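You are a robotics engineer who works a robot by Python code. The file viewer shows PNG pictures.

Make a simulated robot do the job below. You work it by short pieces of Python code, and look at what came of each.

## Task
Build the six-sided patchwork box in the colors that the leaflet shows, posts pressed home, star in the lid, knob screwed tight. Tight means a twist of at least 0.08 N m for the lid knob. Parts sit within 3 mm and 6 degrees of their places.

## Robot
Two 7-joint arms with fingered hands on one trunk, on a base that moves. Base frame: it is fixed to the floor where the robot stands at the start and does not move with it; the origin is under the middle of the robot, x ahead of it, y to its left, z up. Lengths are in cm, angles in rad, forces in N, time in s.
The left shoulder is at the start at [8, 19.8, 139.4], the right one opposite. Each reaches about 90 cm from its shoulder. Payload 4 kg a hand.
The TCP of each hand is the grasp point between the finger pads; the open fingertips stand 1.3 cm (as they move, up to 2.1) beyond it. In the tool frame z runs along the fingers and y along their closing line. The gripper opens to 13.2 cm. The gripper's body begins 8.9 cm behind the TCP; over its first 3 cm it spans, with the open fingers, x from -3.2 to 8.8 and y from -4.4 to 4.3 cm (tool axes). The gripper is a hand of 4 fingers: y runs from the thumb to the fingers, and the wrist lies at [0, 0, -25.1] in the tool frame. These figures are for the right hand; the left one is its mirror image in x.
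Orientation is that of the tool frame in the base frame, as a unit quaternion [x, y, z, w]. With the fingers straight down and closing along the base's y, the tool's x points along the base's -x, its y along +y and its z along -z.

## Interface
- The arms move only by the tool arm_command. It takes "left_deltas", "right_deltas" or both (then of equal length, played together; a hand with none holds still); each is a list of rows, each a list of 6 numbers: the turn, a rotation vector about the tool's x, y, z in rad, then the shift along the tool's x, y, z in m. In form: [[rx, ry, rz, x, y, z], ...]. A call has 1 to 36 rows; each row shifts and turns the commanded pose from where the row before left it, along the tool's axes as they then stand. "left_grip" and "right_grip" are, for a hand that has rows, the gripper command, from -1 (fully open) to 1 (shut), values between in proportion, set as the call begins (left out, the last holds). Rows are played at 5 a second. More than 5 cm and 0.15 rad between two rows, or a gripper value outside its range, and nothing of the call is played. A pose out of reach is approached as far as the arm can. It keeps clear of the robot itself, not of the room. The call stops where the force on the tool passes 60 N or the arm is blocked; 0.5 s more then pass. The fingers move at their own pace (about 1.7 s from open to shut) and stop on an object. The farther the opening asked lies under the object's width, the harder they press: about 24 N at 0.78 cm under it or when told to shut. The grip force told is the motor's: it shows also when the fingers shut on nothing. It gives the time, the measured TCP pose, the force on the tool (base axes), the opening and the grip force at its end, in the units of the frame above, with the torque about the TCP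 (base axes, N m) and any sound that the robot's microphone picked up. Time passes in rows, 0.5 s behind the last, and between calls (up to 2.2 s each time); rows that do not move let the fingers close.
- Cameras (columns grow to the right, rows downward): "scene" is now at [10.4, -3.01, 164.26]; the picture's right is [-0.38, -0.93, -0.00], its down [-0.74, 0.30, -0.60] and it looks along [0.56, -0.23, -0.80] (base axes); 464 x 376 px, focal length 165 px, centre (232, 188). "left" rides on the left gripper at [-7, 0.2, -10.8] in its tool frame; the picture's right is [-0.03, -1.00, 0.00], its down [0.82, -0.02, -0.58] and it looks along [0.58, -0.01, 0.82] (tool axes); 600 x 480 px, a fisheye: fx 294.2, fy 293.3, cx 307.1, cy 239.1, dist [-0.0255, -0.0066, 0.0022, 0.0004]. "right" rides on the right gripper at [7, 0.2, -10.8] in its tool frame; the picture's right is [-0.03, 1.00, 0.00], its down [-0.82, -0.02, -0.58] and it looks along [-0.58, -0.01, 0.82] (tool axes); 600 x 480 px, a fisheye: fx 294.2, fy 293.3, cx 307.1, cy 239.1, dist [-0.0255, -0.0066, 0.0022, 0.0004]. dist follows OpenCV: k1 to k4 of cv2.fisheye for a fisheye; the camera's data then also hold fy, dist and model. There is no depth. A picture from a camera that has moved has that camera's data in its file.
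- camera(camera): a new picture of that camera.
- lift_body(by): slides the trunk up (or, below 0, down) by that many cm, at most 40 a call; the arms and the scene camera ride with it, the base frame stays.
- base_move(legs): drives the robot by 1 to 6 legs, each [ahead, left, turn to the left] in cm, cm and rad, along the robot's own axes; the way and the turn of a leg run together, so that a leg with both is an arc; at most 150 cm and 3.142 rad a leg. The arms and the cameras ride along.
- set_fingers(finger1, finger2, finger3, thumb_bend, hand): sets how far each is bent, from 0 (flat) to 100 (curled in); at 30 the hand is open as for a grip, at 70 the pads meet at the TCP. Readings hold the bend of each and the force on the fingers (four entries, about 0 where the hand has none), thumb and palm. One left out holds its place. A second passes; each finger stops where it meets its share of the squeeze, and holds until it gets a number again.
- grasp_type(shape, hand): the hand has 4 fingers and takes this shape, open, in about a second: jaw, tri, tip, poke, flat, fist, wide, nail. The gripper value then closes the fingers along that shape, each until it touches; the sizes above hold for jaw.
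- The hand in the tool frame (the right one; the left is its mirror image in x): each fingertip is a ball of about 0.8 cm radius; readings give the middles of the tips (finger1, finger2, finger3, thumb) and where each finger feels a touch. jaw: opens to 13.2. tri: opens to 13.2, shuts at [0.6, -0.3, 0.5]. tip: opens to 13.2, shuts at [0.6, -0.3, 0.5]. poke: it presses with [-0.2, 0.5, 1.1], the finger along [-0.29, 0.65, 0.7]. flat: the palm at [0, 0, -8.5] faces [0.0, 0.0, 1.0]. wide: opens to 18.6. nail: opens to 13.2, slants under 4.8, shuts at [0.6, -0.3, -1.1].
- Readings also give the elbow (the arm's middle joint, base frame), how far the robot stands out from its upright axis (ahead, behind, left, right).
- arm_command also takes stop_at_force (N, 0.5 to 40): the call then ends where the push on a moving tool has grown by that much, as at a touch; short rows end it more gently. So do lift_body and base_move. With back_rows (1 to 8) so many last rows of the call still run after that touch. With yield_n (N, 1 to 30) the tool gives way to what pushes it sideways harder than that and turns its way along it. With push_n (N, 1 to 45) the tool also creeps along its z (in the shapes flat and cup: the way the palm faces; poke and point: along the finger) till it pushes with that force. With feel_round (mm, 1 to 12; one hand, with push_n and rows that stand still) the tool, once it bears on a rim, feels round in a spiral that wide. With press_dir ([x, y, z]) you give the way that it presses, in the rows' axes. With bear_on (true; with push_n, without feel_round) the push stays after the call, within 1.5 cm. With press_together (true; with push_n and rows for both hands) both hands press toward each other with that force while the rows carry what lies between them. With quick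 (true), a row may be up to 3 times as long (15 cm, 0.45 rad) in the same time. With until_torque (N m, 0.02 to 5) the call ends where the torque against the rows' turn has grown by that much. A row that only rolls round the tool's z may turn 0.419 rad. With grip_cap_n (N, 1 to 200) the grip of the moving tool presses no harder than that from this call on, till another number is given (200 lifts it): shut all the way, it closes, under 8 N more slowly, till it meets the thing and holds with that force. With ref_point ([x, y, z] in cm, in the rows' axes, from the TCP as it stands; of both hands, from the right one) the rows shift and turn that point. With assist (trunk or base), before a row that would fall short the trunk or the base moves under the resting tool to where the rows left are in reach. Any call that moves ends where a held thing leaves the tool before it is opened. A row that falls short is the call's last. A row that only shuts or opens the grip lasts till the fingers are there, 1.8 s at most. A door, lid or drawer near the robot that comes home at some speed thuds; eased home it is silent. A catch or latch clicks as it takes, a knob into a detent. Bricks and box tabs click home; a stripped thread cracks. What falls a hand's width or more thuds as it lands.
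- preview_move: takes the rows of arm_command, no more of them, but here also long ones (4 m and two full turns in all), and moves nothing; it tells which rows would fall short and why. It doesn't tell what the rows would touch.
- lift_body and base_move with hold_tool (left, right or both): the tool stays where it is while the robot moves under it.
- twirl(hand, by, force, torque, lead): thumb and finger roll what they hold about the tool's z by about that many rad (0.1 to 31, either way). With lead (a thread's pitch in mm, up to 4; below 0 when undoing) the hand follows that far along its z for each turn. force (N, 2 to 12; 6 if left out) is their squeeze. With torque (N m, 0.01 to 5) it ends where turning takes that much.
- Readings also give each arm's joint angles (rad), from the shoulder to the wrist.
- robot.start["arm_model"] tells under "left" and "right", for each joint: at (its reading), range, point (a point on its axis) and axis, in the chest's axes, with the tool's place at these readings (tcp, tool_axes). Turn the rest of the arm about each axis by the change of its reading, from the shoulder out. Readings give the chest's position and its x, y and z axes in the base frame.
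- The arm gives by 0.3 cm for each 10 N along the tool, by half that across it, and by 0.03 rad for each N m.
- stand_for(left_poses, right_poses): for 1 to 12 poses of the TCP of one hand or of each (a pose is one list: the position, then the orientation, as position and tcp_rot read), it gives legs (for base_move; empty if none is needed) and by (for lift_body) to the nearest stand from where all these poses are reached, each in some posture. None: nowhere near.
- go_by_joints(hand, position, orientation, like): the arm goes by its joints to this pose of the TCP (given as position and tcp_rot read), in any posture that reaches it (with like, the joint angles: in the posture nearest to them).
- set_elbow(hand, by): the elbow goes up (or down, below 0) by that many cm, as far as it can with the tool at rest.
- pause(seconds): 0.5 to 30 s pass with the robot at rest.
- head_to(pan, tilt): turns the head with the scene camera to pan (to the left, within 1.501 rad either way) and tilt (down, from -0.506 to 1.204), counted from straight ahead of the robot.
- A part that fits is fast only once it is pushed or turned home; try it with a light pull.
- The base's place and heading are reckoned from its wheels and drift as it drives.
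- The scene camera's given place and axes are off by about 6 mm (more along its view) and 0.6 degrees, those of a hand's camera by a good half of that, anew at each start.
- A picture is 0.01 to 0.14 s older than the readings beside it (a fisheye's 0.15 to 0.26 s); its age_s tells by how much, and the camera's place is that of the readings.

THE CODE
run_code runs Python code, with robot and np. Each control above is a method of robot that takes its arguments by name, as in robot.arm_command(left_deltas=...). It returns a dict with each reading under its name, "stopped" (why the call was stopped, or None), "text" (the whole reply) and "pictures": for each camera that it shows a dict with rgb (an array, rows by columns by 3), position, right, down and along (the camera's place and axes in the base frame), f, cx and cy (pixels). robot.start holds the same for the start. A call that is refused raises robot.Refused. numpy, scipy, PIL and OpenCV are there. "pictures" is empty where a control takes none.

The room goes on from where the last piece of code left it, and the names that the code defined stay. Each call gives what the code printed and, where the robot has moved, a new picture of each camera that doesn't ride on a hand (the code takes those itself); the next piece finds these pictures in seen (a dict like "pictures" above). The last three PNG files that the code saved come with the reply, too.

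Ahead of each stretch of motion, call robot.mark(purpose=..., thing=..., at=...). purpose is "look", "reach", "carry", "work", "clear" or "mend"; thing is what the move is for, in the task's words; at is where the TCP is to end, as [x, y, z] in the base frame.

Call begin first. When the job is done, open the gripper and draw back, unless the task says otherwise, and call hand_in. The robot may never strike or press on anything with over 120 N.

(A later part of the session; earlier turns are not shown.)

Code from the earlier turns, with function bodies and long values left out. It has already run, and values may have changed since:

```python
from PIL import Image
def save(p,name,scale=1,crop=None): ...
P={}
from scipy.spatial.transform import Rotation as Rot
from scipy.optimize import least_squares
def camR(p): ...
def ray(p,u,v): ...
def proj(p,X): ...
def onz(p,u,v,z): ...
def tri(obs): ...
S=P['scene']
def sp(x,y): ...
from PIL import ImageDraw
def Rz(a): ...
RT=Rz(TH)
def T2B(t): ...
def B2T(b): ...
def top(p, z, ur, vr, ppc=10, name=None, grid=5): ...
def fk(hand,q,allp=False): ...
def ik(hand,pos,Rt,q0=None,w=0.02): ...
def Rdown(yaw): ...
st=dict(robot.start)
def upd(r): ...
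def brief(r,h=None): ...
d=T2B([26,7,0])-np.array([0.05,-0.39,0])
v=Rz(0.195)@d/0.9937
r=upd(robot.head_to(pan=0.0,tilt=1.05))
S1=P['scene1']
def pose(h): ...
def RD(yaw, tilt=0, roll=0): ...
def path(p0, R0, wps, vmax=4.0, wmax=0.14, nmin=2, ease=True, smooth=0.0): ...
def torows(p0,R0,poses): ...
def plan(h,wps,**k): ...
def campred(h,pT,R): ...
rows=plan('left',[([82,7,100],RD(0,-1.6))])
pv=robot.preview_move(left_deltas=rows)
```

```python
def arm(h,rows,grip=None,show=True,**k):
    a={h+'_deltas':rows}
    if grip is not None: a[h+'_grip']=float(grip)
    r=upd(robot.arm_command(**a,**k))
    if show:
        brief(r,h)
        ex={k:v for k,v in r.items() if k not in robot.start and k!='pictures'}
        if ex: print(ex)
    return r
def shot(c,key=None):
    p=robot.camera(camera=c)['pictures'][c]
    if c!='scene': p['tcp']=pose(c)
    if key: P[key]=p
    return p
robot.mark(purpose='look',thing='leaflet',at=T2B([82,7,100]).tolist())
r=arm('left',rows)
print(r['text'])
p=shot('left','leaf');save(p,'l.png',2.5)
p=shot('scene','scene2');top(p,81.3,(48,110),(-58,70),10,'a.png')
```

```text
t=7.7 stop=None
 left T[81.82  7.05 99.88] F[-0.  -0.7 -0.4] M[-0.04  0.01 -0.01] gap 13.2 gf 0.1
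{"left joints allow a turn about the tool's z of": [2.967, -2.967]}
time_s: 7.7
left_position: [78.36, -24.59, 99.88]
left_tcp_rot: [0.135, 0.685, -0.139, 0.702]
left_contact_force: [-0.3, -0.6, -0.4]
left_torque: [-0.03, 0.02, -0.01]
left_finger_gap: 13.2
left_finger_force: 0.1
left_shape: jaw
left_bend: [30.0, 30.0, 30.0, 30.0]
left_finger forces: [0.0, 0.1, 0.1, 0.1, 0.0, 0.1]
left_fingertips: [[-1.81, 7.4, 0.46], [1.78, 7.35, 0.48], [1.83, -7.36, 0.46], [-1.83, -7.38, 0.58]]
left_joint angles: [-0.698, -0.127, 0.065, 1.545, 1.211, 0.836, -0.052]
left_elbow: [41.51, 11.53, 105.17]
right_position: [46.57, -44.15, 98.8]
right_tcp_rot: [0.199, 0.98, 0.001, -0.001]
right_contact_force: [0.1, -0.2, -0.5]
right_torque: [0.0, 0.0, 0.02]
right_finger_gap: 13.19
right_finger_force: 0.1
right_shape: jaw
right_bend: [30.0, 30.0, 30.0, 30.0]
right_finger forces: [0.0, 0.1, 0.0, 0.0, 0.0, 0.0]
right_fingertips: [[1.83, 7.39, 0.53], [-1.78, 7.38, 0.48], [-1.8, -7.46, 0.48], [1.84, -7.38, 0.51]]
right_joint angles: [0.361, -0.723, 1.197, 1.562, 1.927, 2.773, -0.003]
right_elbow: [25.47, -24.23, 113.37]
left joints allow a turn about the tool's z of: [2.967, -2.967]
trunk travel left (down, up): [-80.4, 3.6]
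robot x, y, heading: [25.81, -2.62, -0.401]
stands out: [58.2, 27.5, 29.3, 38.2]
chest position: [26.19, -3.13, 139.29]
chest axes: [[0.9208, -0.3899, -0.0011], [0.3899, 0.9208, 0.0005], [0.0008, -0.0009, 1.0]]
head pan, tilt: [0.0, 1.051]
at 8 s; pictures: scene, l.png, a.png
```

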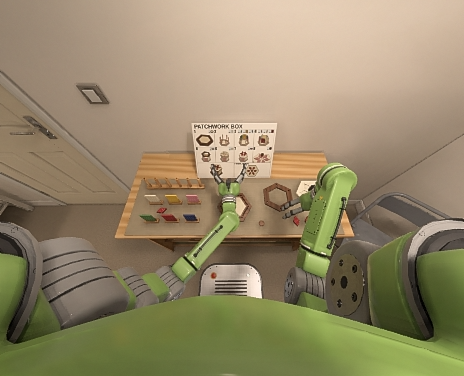

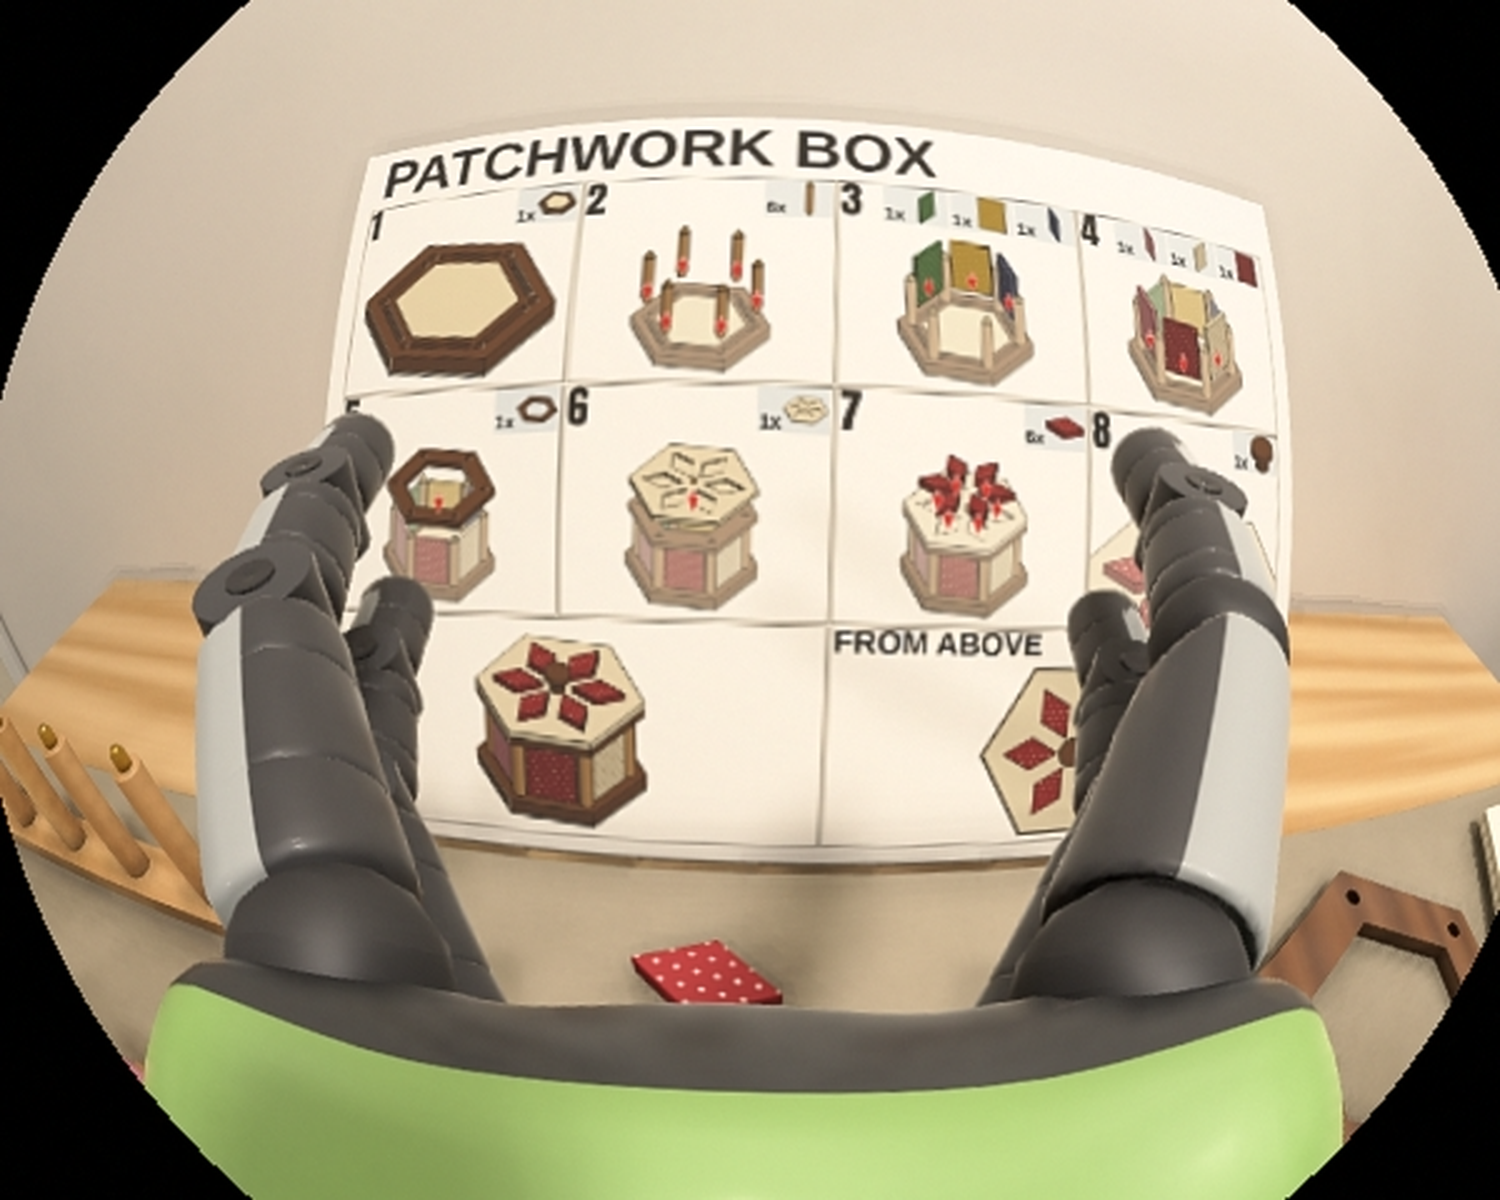

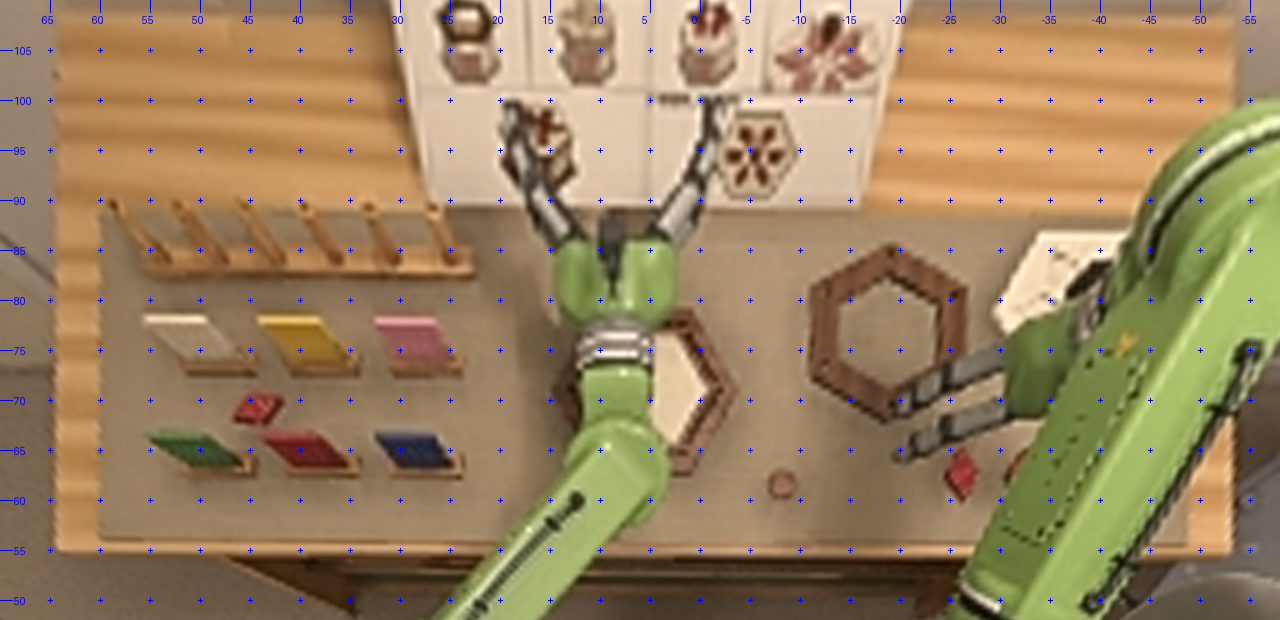

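```python
ims=[np.asarray(shot('left')['rgb']).astype(float) for _ in range(4)]
p=dict(P['leaf']);p['rgb']=np.mean(ims,0);P['leaf']=p
save(p,'a.png',8,(330,65,520,175))
save(p,'b.png',6,(135,65,345,250))
save(p,'c.png',7,(0,240,270,390))
```

```text
at 8 s; pictures: a.png, b.png, c.png
```

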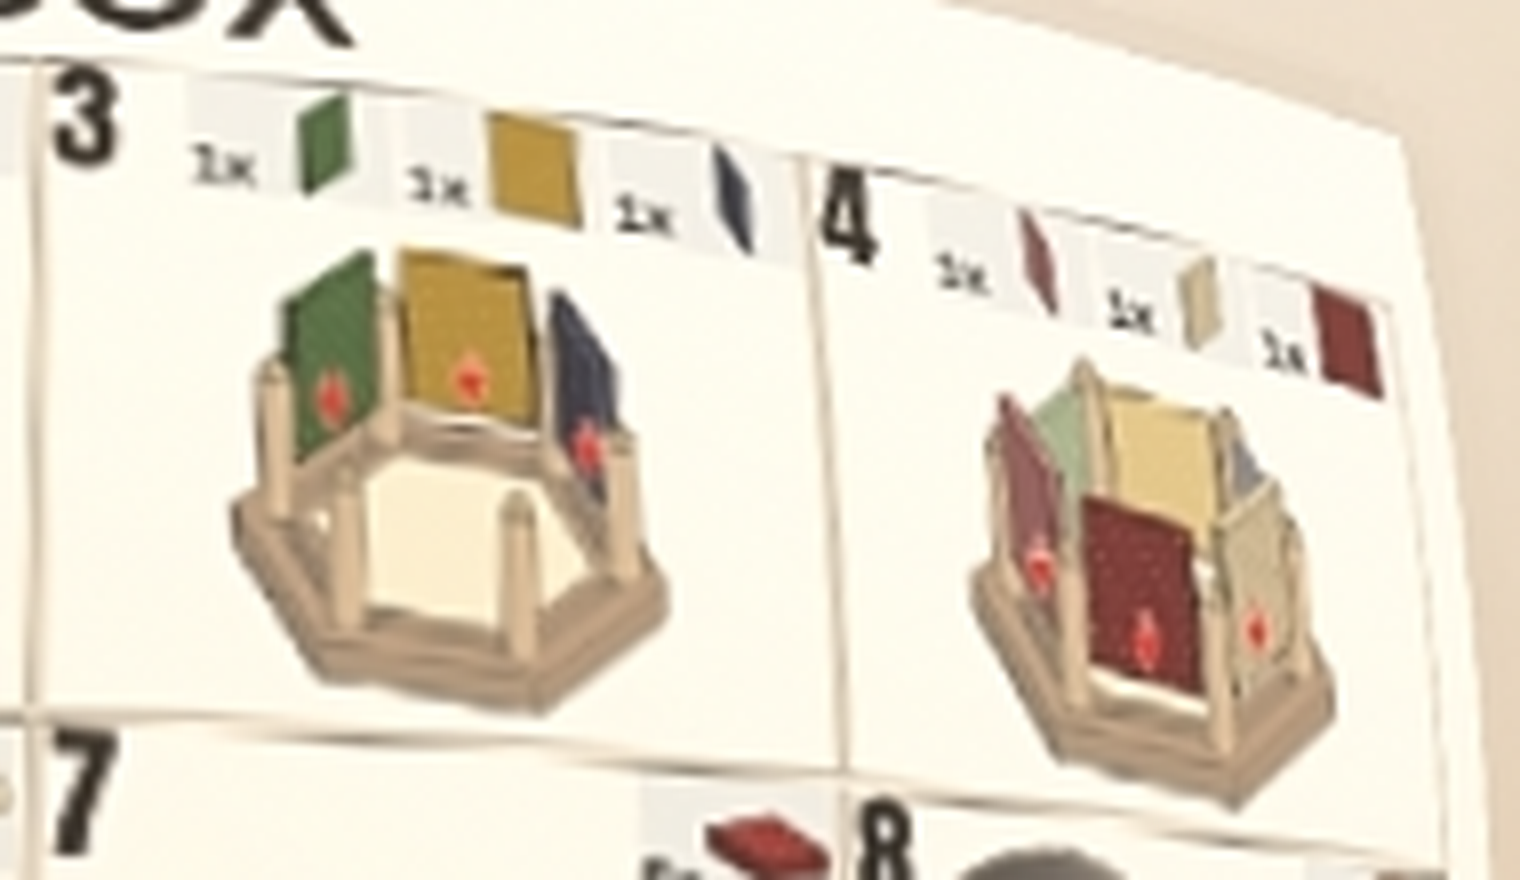

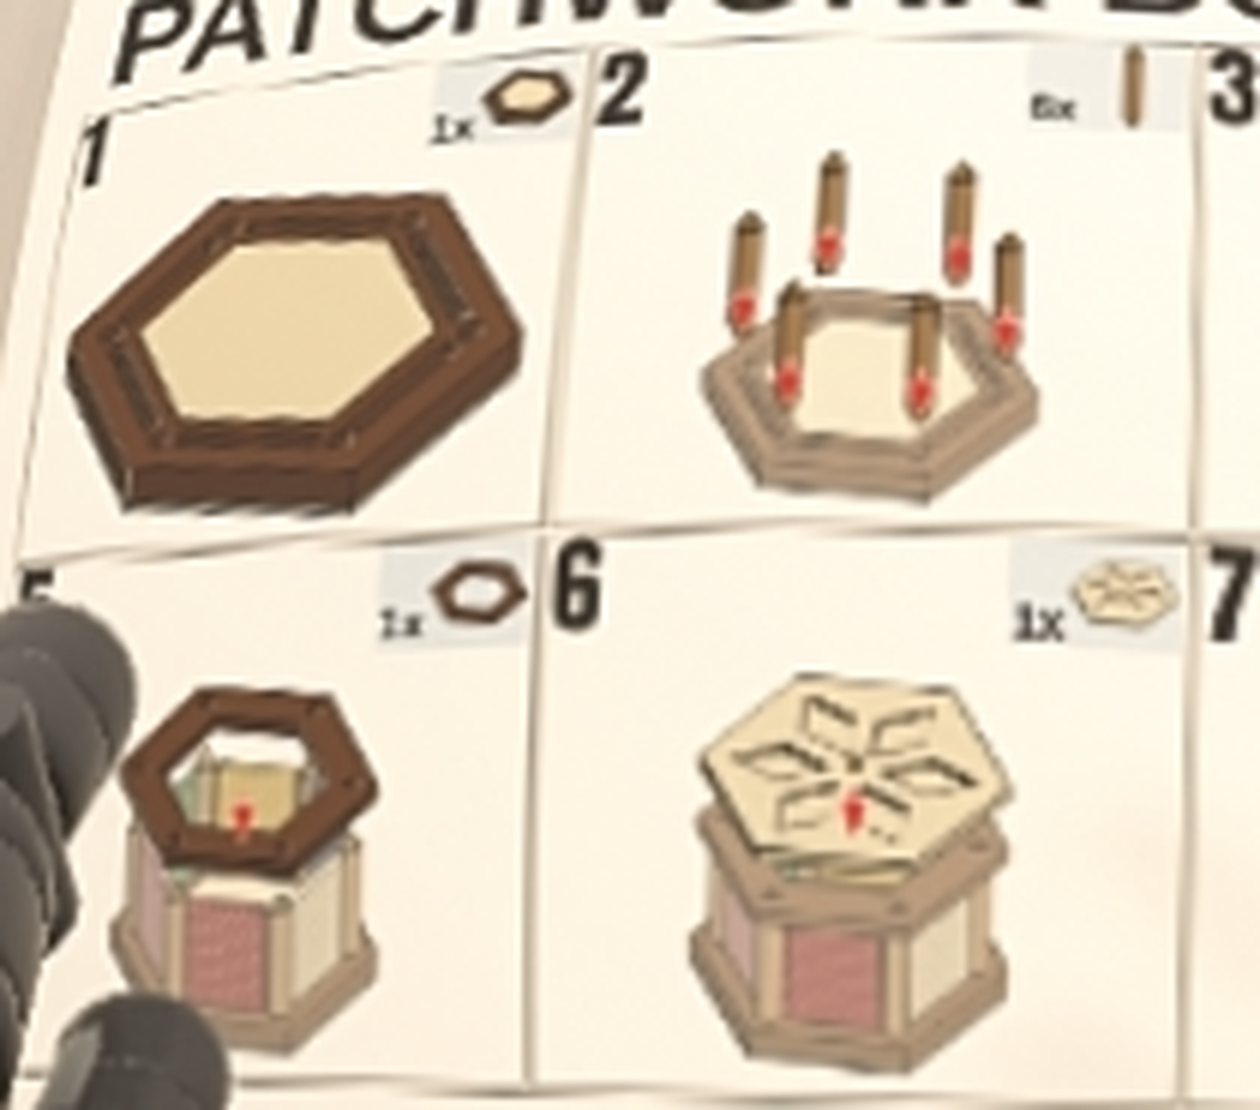

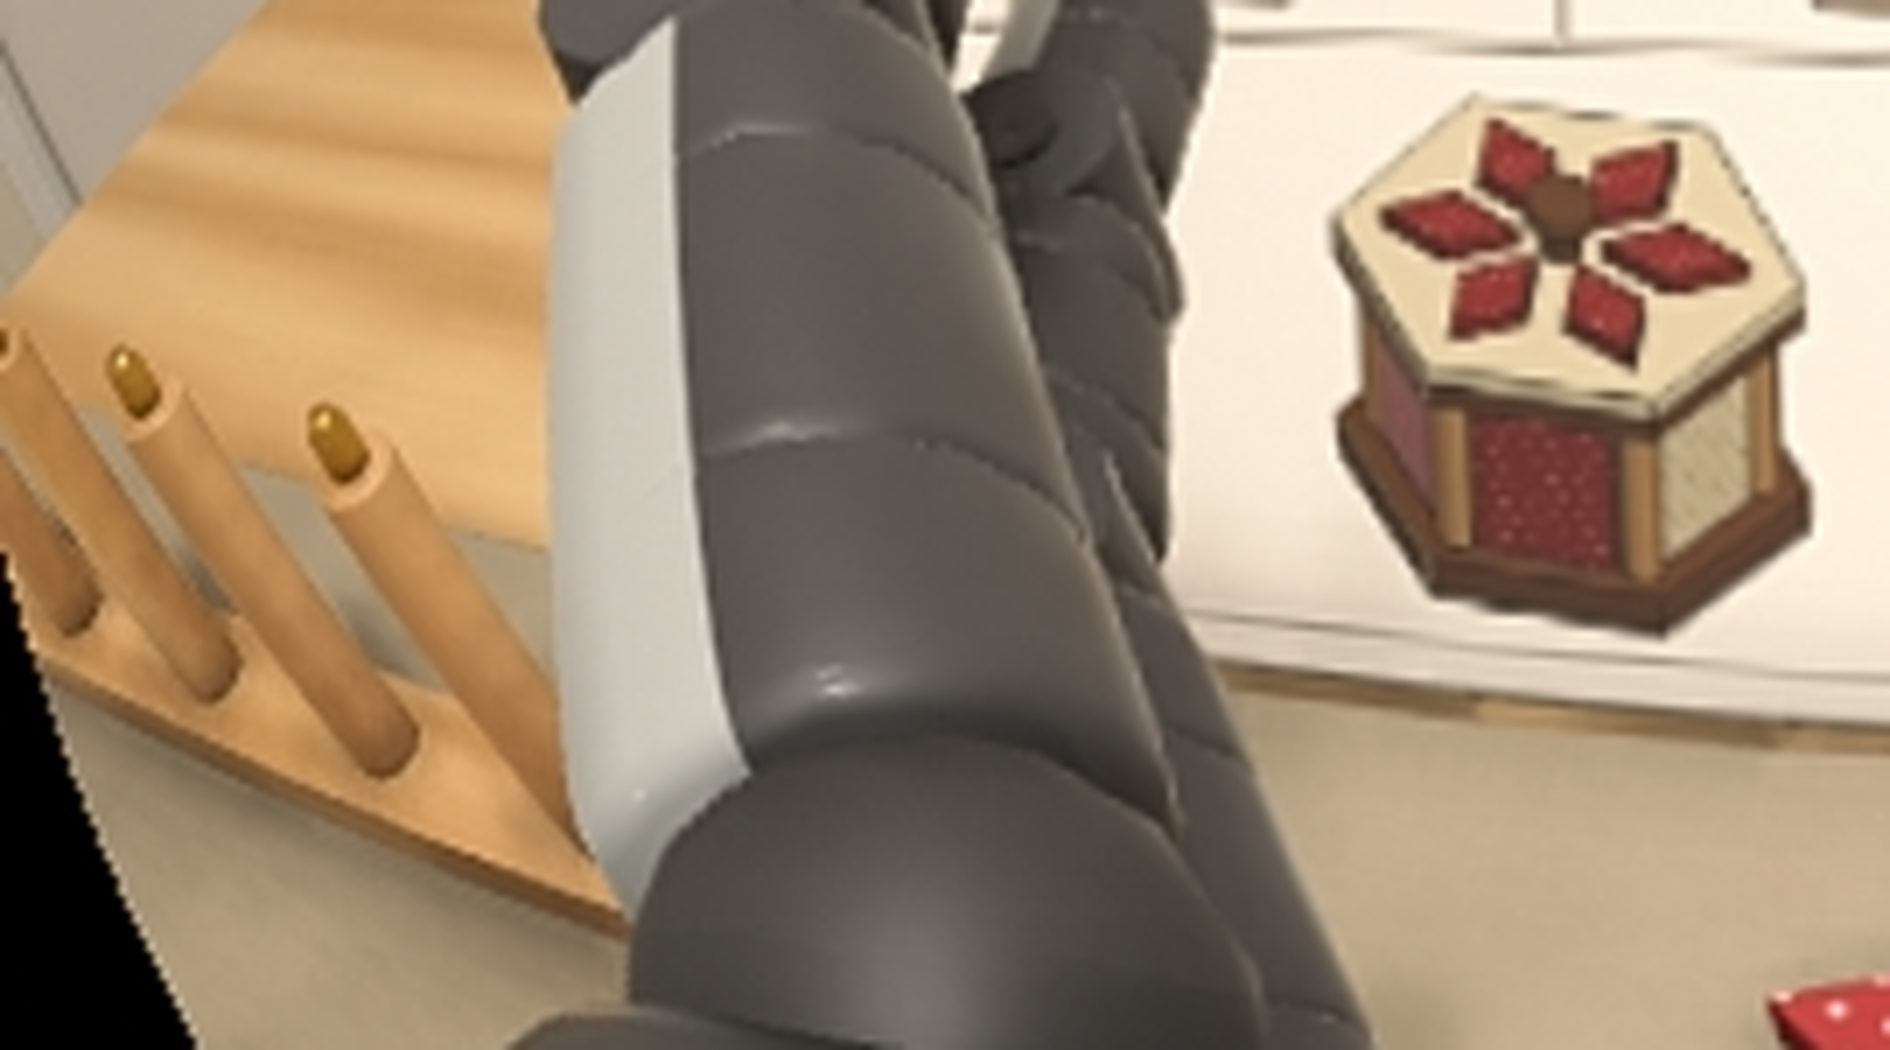

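```python
S2=P['scene2']
def G(gap): return float(np.clip(1-gap/6.6,-1,1))
robot.mark(purpose='reach',thing='post',at=T2B([83,25.5,97.5]).tolist())
r=upd(robot.grasp_type(shape='tri',hand='left'))
print(r['left_fingertips'],r['left_bend'],r['left_finger_gap'])
rows=plan('left',[([82.5,25.5,97.5],RD(np.pi/2))])
pv=robot.preview_move(left_deltas=rows);print(len(rows),pv['text'])
p=shot('left');save(p,'l.png',1.5)
```

```text
[[-1.81, 7.4, 0.46], [1.78, 7.35, 0.48], [1.83, -7.36, 0.46], [-1.83, -7.38, 0.58]] [30.0, 30.0, 30.0, 30.0] 13.2
18 every row is in reach
left fingertips at the last pose, as now bent (base frame): [[79.9, -3.4, 97.1], [78.5, -6.7, 97.1], [92.2, -12.4, 97.1], [93.6, -9.0, 97.1]]
at 9 s; pictures: scene, l.png
```

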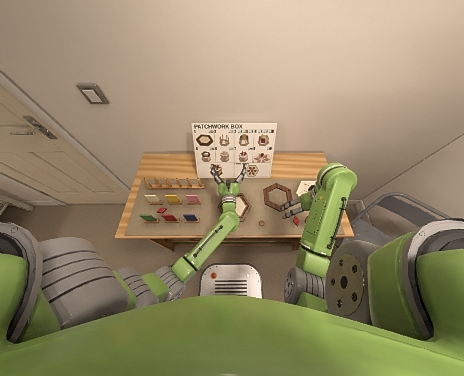

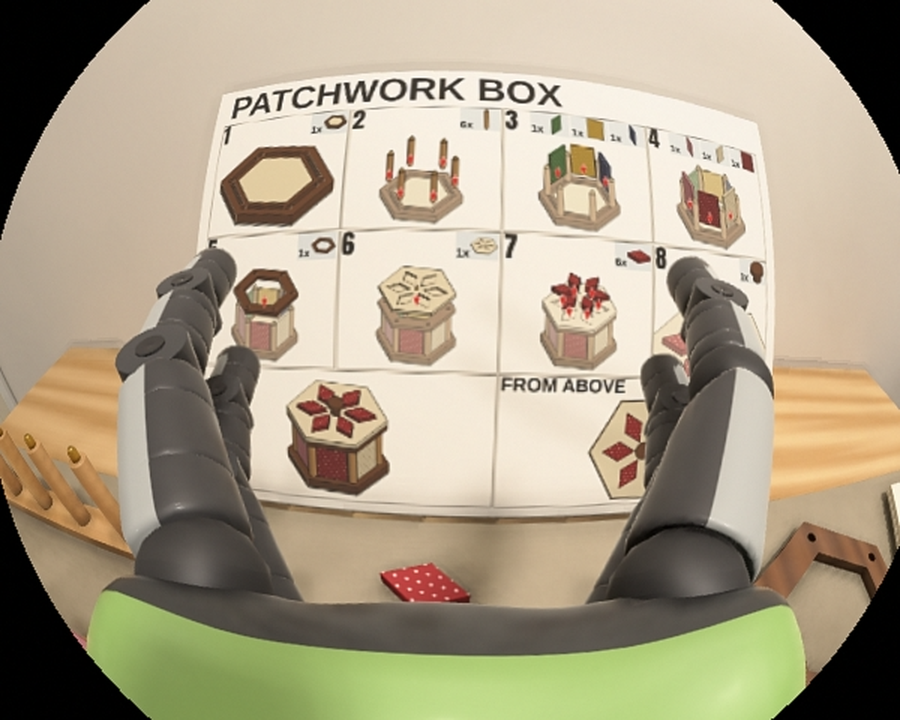

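```python
wps=[([81.5,16,100.5],Rot.from_matrix(pose('left')[1]).as_matrix()@Rot.from_rotvec(.5*Rot.from_matrix(pose('left')[1].T@RD(np.pi/2)).as_rotvec()).as_matrix()),([82.5,25.5,97.5],RD(np.pi/2))]
p0,R0=pose('left');ps=path(p0,R0,[(T2B(w[0]),w[1]) for w in wps],smooth=1.5)
tips=np.array(st['left_fingertips'])
A=np.array([B2T(p+tips@R.T) for p,R in ps]);print(A[:,:,2].min(),A[:,:,0].max())
assert A[:,:,2].min()>94.5 and A[:,:,0].max()<91.5
r=arm('left',torows(p0,R0,ps),grip=G(4.0))
print(r['left_fingertips'],r['left_bend'],r['left_joint angles'])
p=shot('left','pre1');save(p,'l.png',2.5)
```

```text
96.08845232893529 89.89322701859456
t=12.5 stop=None
 left T[82.57 25.41 97.62] F[ 0.5 -0.6  1.5] M[ 0.01 -0.01  0.03] gap 3.95 gf 0.1
{"left joints allow a turn about the tool's z of": [2.094, -4.189]}
[[-1.74, 2.78, 0.54], [1.75, 2.89, 0.57], [1.78, -2.77, 0.45], [-1.78, -2.78, 0.52]] [58.0, 58.0, 58.0, 58.0] [-0.017, 0.293, 0.504, 1.182, 2.077, 2.597, -1.038]
at 12 s; pictures: scene, l.png
```

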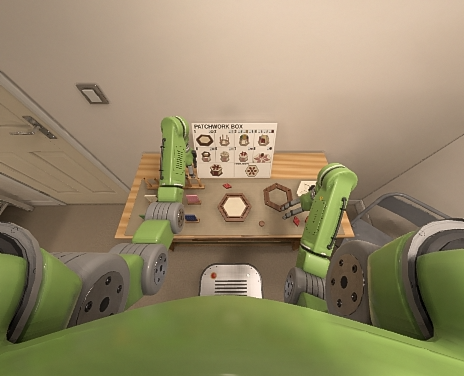

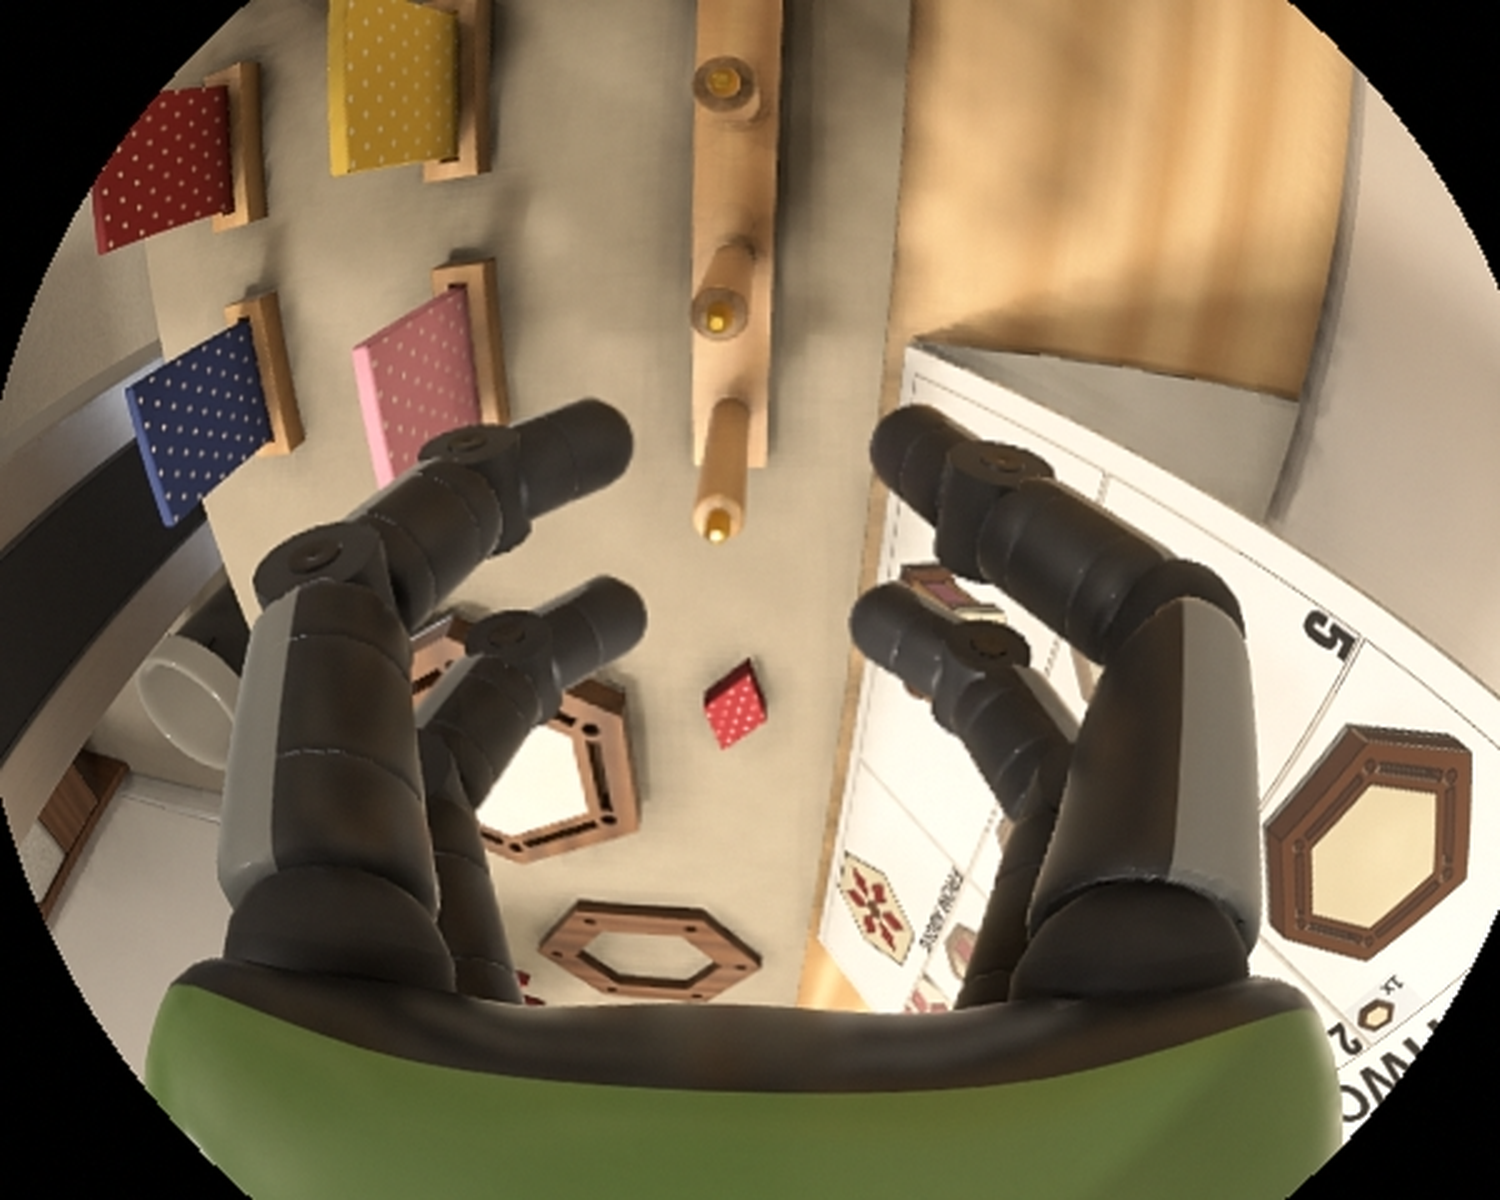

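```python
def zoom(p,c,half=20,scale=12,marks=None,grid=5):
    x0,y0=int(round(c[0]))-half,int(round(c[1]))-half
    im=Image.fromarray(np.clip(p['rgb'],0,255).astype(np.uint8)).crop((x0,y0,x0+2*half,y0+2*half)).resize((2*half*scale,2*half*scale),Image.BICUBIC)
    d=ImageDraw.Draw(im)
    if grid:
        for k in range(2*half):
            if (x0+k)%grid==0: d.line([((k+.5)*scale,0),((k+.5)*scale,6)],fill=(0,255,255));d.text(((k+.5)*scale-8,7),str(x0+k),fill=(0,255,255))
            if (y0+k)%grid==0: d.line([(0,(k+.5)*scale),(6,(k+.5)*scale)],fill=(0,255,255));d.text((8,(k+.5)*scale-5),str(y0+k),fill=(0,255,255))
    if marks is not None:
        for m in marks:
            x,y=(m[0]-x0+.5)*scale,(m[1]-y0+.5)*scale; d.ellipse([x-1.5,y-1.5,x+1.5,y+1.5],fill=(0,255,0))
    return im
def sheet(ims,name,cols=3):
    w=max(i.width for i in ims);h=max(i.height for i in ims);rows=(len(ims)+cols-1)//cols
    S_=Image.new('RGB',(w*cols,h*rows))
    for k,i in enumerate(ims): S_.paste(i,((k%cols)*w,(k//cols)*h))
    S_.save(name)
def avgshot(c,key,n=3):
    ps=[shot(c) for _ in range(n)];p=dict(ps[-1]);p['rgb']=np.mean([np.asarray(q['rgb']).astype(np.float32) for q in ps],0);P[key]=p;return p
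p=avgshot('left','pre1')
for k in('leaf','pre1'):
    t,R=P[k]['tcp'];print(k,R.T@(P[k]['position']-t),(R.T@camR(P[k])).T)
def sph_outline(p,C,r,n=60):
    d=C-p['position'];D=np.linalg.norm(d);d/=D;a=np.cross(d,[.3,.5,.8]);a/=np.linalg.norm(a);b=np.cross(d,a)
    s=r/D;c=np.sqrt(1-s*s);an=np.linspace(0,2*np.pi,n,endpoint=False)
    return proj(p,p['position']+D*(c*d+s*(np.outer(np.cos(an),a)+np.outer(np.sin(an),b))))
t,R=p['tcp'];tp=np.array([[-1.78,2.78,.52],[1.78,2.78,.52],[1.78,-2.78,.52],[-1.78,-2.78,.52]])
ims=[zoom(p,proj(p,t+R@q),22,10,sph_outline(p,t+R@q,.8)) for q in tp]
ims+=[zoom(p,c,22,10) for c in [(287,205),(287,122),(289,33)]]+[zoom(P['leaf'],(46,305),22,10),zoom(P['leaf'],(22,298),22,10)]
sheet(ims,'a.png')
```

```text
leaf [ -7.125   0.167 -10.635] [[-0.026 -1.     0.001]
 [ 0.815 -0.021 -0.579]
 [ 0.579 -0.014  0.815]]
pre1 [ -6.98    0.321 -10.818] [[-0.023 -1.    -0.   ]
 [ 0.816 -0.018 -0.578]
 [ 0.578 -0.013  0.816]]
at 12 s; pictures: a.png
```

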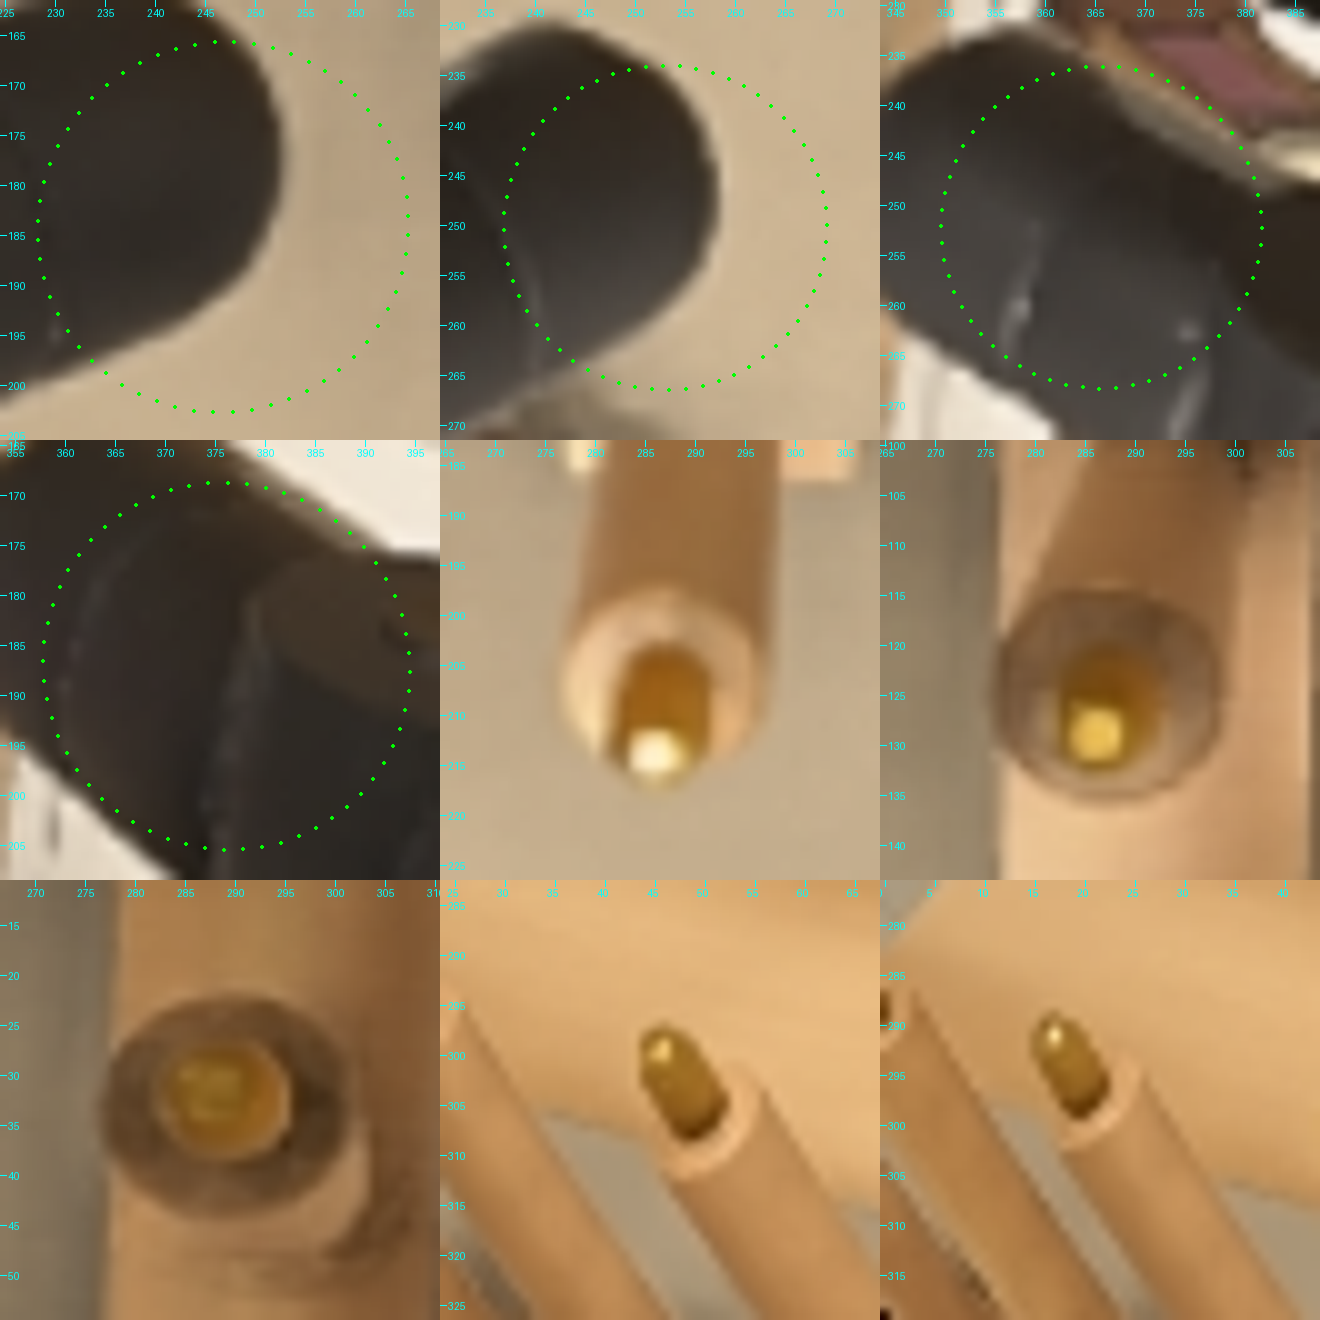

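```python
from scipy.ndimage import map_coordinates,gaussian_filter
r=robot.camera(camera='left');print([k for k in r.keys()][:8]);
if 'left_position' in r: print(r['left_position'],st['left_position'],r['left_tcp_rot'],st['left_tcp_rot'],r['pictures']['left']['position'],P['pre1']['position'])
def edges(p,pts,nrm,rng=3,pol=0,ch=None):
    img=np.asarray(p['rgb'],np.float32);s=np.arange(-rng,rng+.01,.25)
    Q=pts[:,None,:]+nrm[:,None,:]*s[None,:,None]
    V=np.stack([map_coordinates(img[...,c],[Q[...,1],Q[...,0]],order=1,mode='nearest') for c in range(3)],-1)
    from scipy.ndimage import gaussian_filter1d
    D=gaussian_filter1d(V,2.0,axis=1,order=1,mode='nearest')*4
    if ch is not None: g=(D@np.array(ch,float))*(pol if pol else 1)
    else: g=np.linalg.norm(D,axis=-1)/1.73 if pol==0 else D.mean(-1)*pol
    k=np.clip(g.argmax(1),1,len(s)-2);i=np.arange(len(pts))
    a,b,c=g[i,k-1],g[i,k],g[i,k+1];den=a-2*b+c
    off=np.clip(np.where(np.abs(den)>1e-6,.5*(a-c)/np.where(np.abs(den)>1e-6,den,1),0),-1,1)
    return pts+nrm*(s[k]+off*.25)[:,None],b
def rays(p,px): return np.array([ray(p,*q) for q in px])
def fit_ball(p,c,rad,a0,a1,pol=1):
    an=np.radians(np.linspace(a0,a1,30));n=np.stack([np.cos(an),np.sin(an)],1);c=np.array(c,float)
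    for rng in(6,3,2):
        e,w=edges(p,c+rad*n,n,rng,pol)
        s=least_squares(lambda x:np.linalg.norm(e-x[:2],axis=1)-x[2],[*c,rad],loss='soft_l1',f_scale=.3);c=s.x[:2];rad=s.x[2]
    D=rays(p,e)
    s=least_squares(lambda x:294*(np.arccos(np.clip(D@ray(p,x[0],x[1]),-1,1))-x[2]),[*c,rad/294],loss='soft_l1',f_scale=.3)
    return s.x,e,np.median(np.abs(s.fun))
p=P['pre1'];TIPS=[];ims=[]
for q,c,rad,a in [(tp[0],(235,177),17,(-105,65)),(tp[1],(243,246),15.5,(-105,55)),(tp[2],(355,248),15.5,(130,285)),(tp[3],(365,179),17,(135,290))]:
    x,e,m=fit_ball(p,c,rad,*a);print(x,m,x[2]*np.linalg.norm(q-[-7,.2,-10.8]));TIPS.append((q,x));ims.append(zoom(p,c,24,7,e))
p=P['left1'];to=np.array([[-1.8,7.4,.5],[1.8,7.4,.5],[1.8,-7.4,.5],[-1.8,-7.4,.5]])
for q,c,rad,a in [(to[0],(142,181),15,(-150,20)),(to[1],(159,244),14,(-150,20)),(to[2],(441,250),14,(165,335)),(to[3],(460,186),15,(160,235))]:
    if q[1]<0 and q[0]<0: p=P['leaf'];a=(160,320)
    x,e,m=fit_ball(p,c,rad,*a);print(x,m,x[2]*np.linalg.norm(q-[-7,.2,-10.8]));TIPS.append((q,x));ims.append(zoom(p,c,24,7,e))
sheet(ims,'a.png',4)
p=P['left1']
H1=[(307,9.5),(395,18),(428.5,91.5),(382.5,151.5),(303.5,147.5),(261,79)]
sheet([zoom(p,c,12,16) for c in H1]+[zoom(P['pre1'],c,12,16) for c in [(236,291),(243,328),(206,340)]],'b.png')
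sheet([zoom(P['pre1'],(260,380),50,8),zoom(P['pre1'],(294,281),25,16)],'c.png',2)
```

```text
['stopped', 'text', 'taken', 'pictures']
[234.535 177.624   0.062] 0.1073486851391589 0.790663407293049
[241.696 246.807   0.057] 0.1720928588713943 0.8286015906456067
[355.61  249.214   0.056] 0.16386636145324393 0.8173268233095503
[366.401 180.128   0.064] 0.15865365040149426 0.8173295072142254
[143.05  180.956   0.047] 0.23083958638621485 0.681876110081173
[157.722 245.657   0.052] 0.1772072657796459 0.8298662627556007
[441.745 251.26    0.053] 0.2761151697380436 0.8606547547618094
[460.407 187.553   0.058] 0.07749667155025519 0.8462372834279642
at 12 s; pictures: a.png, b.png, c.png
```

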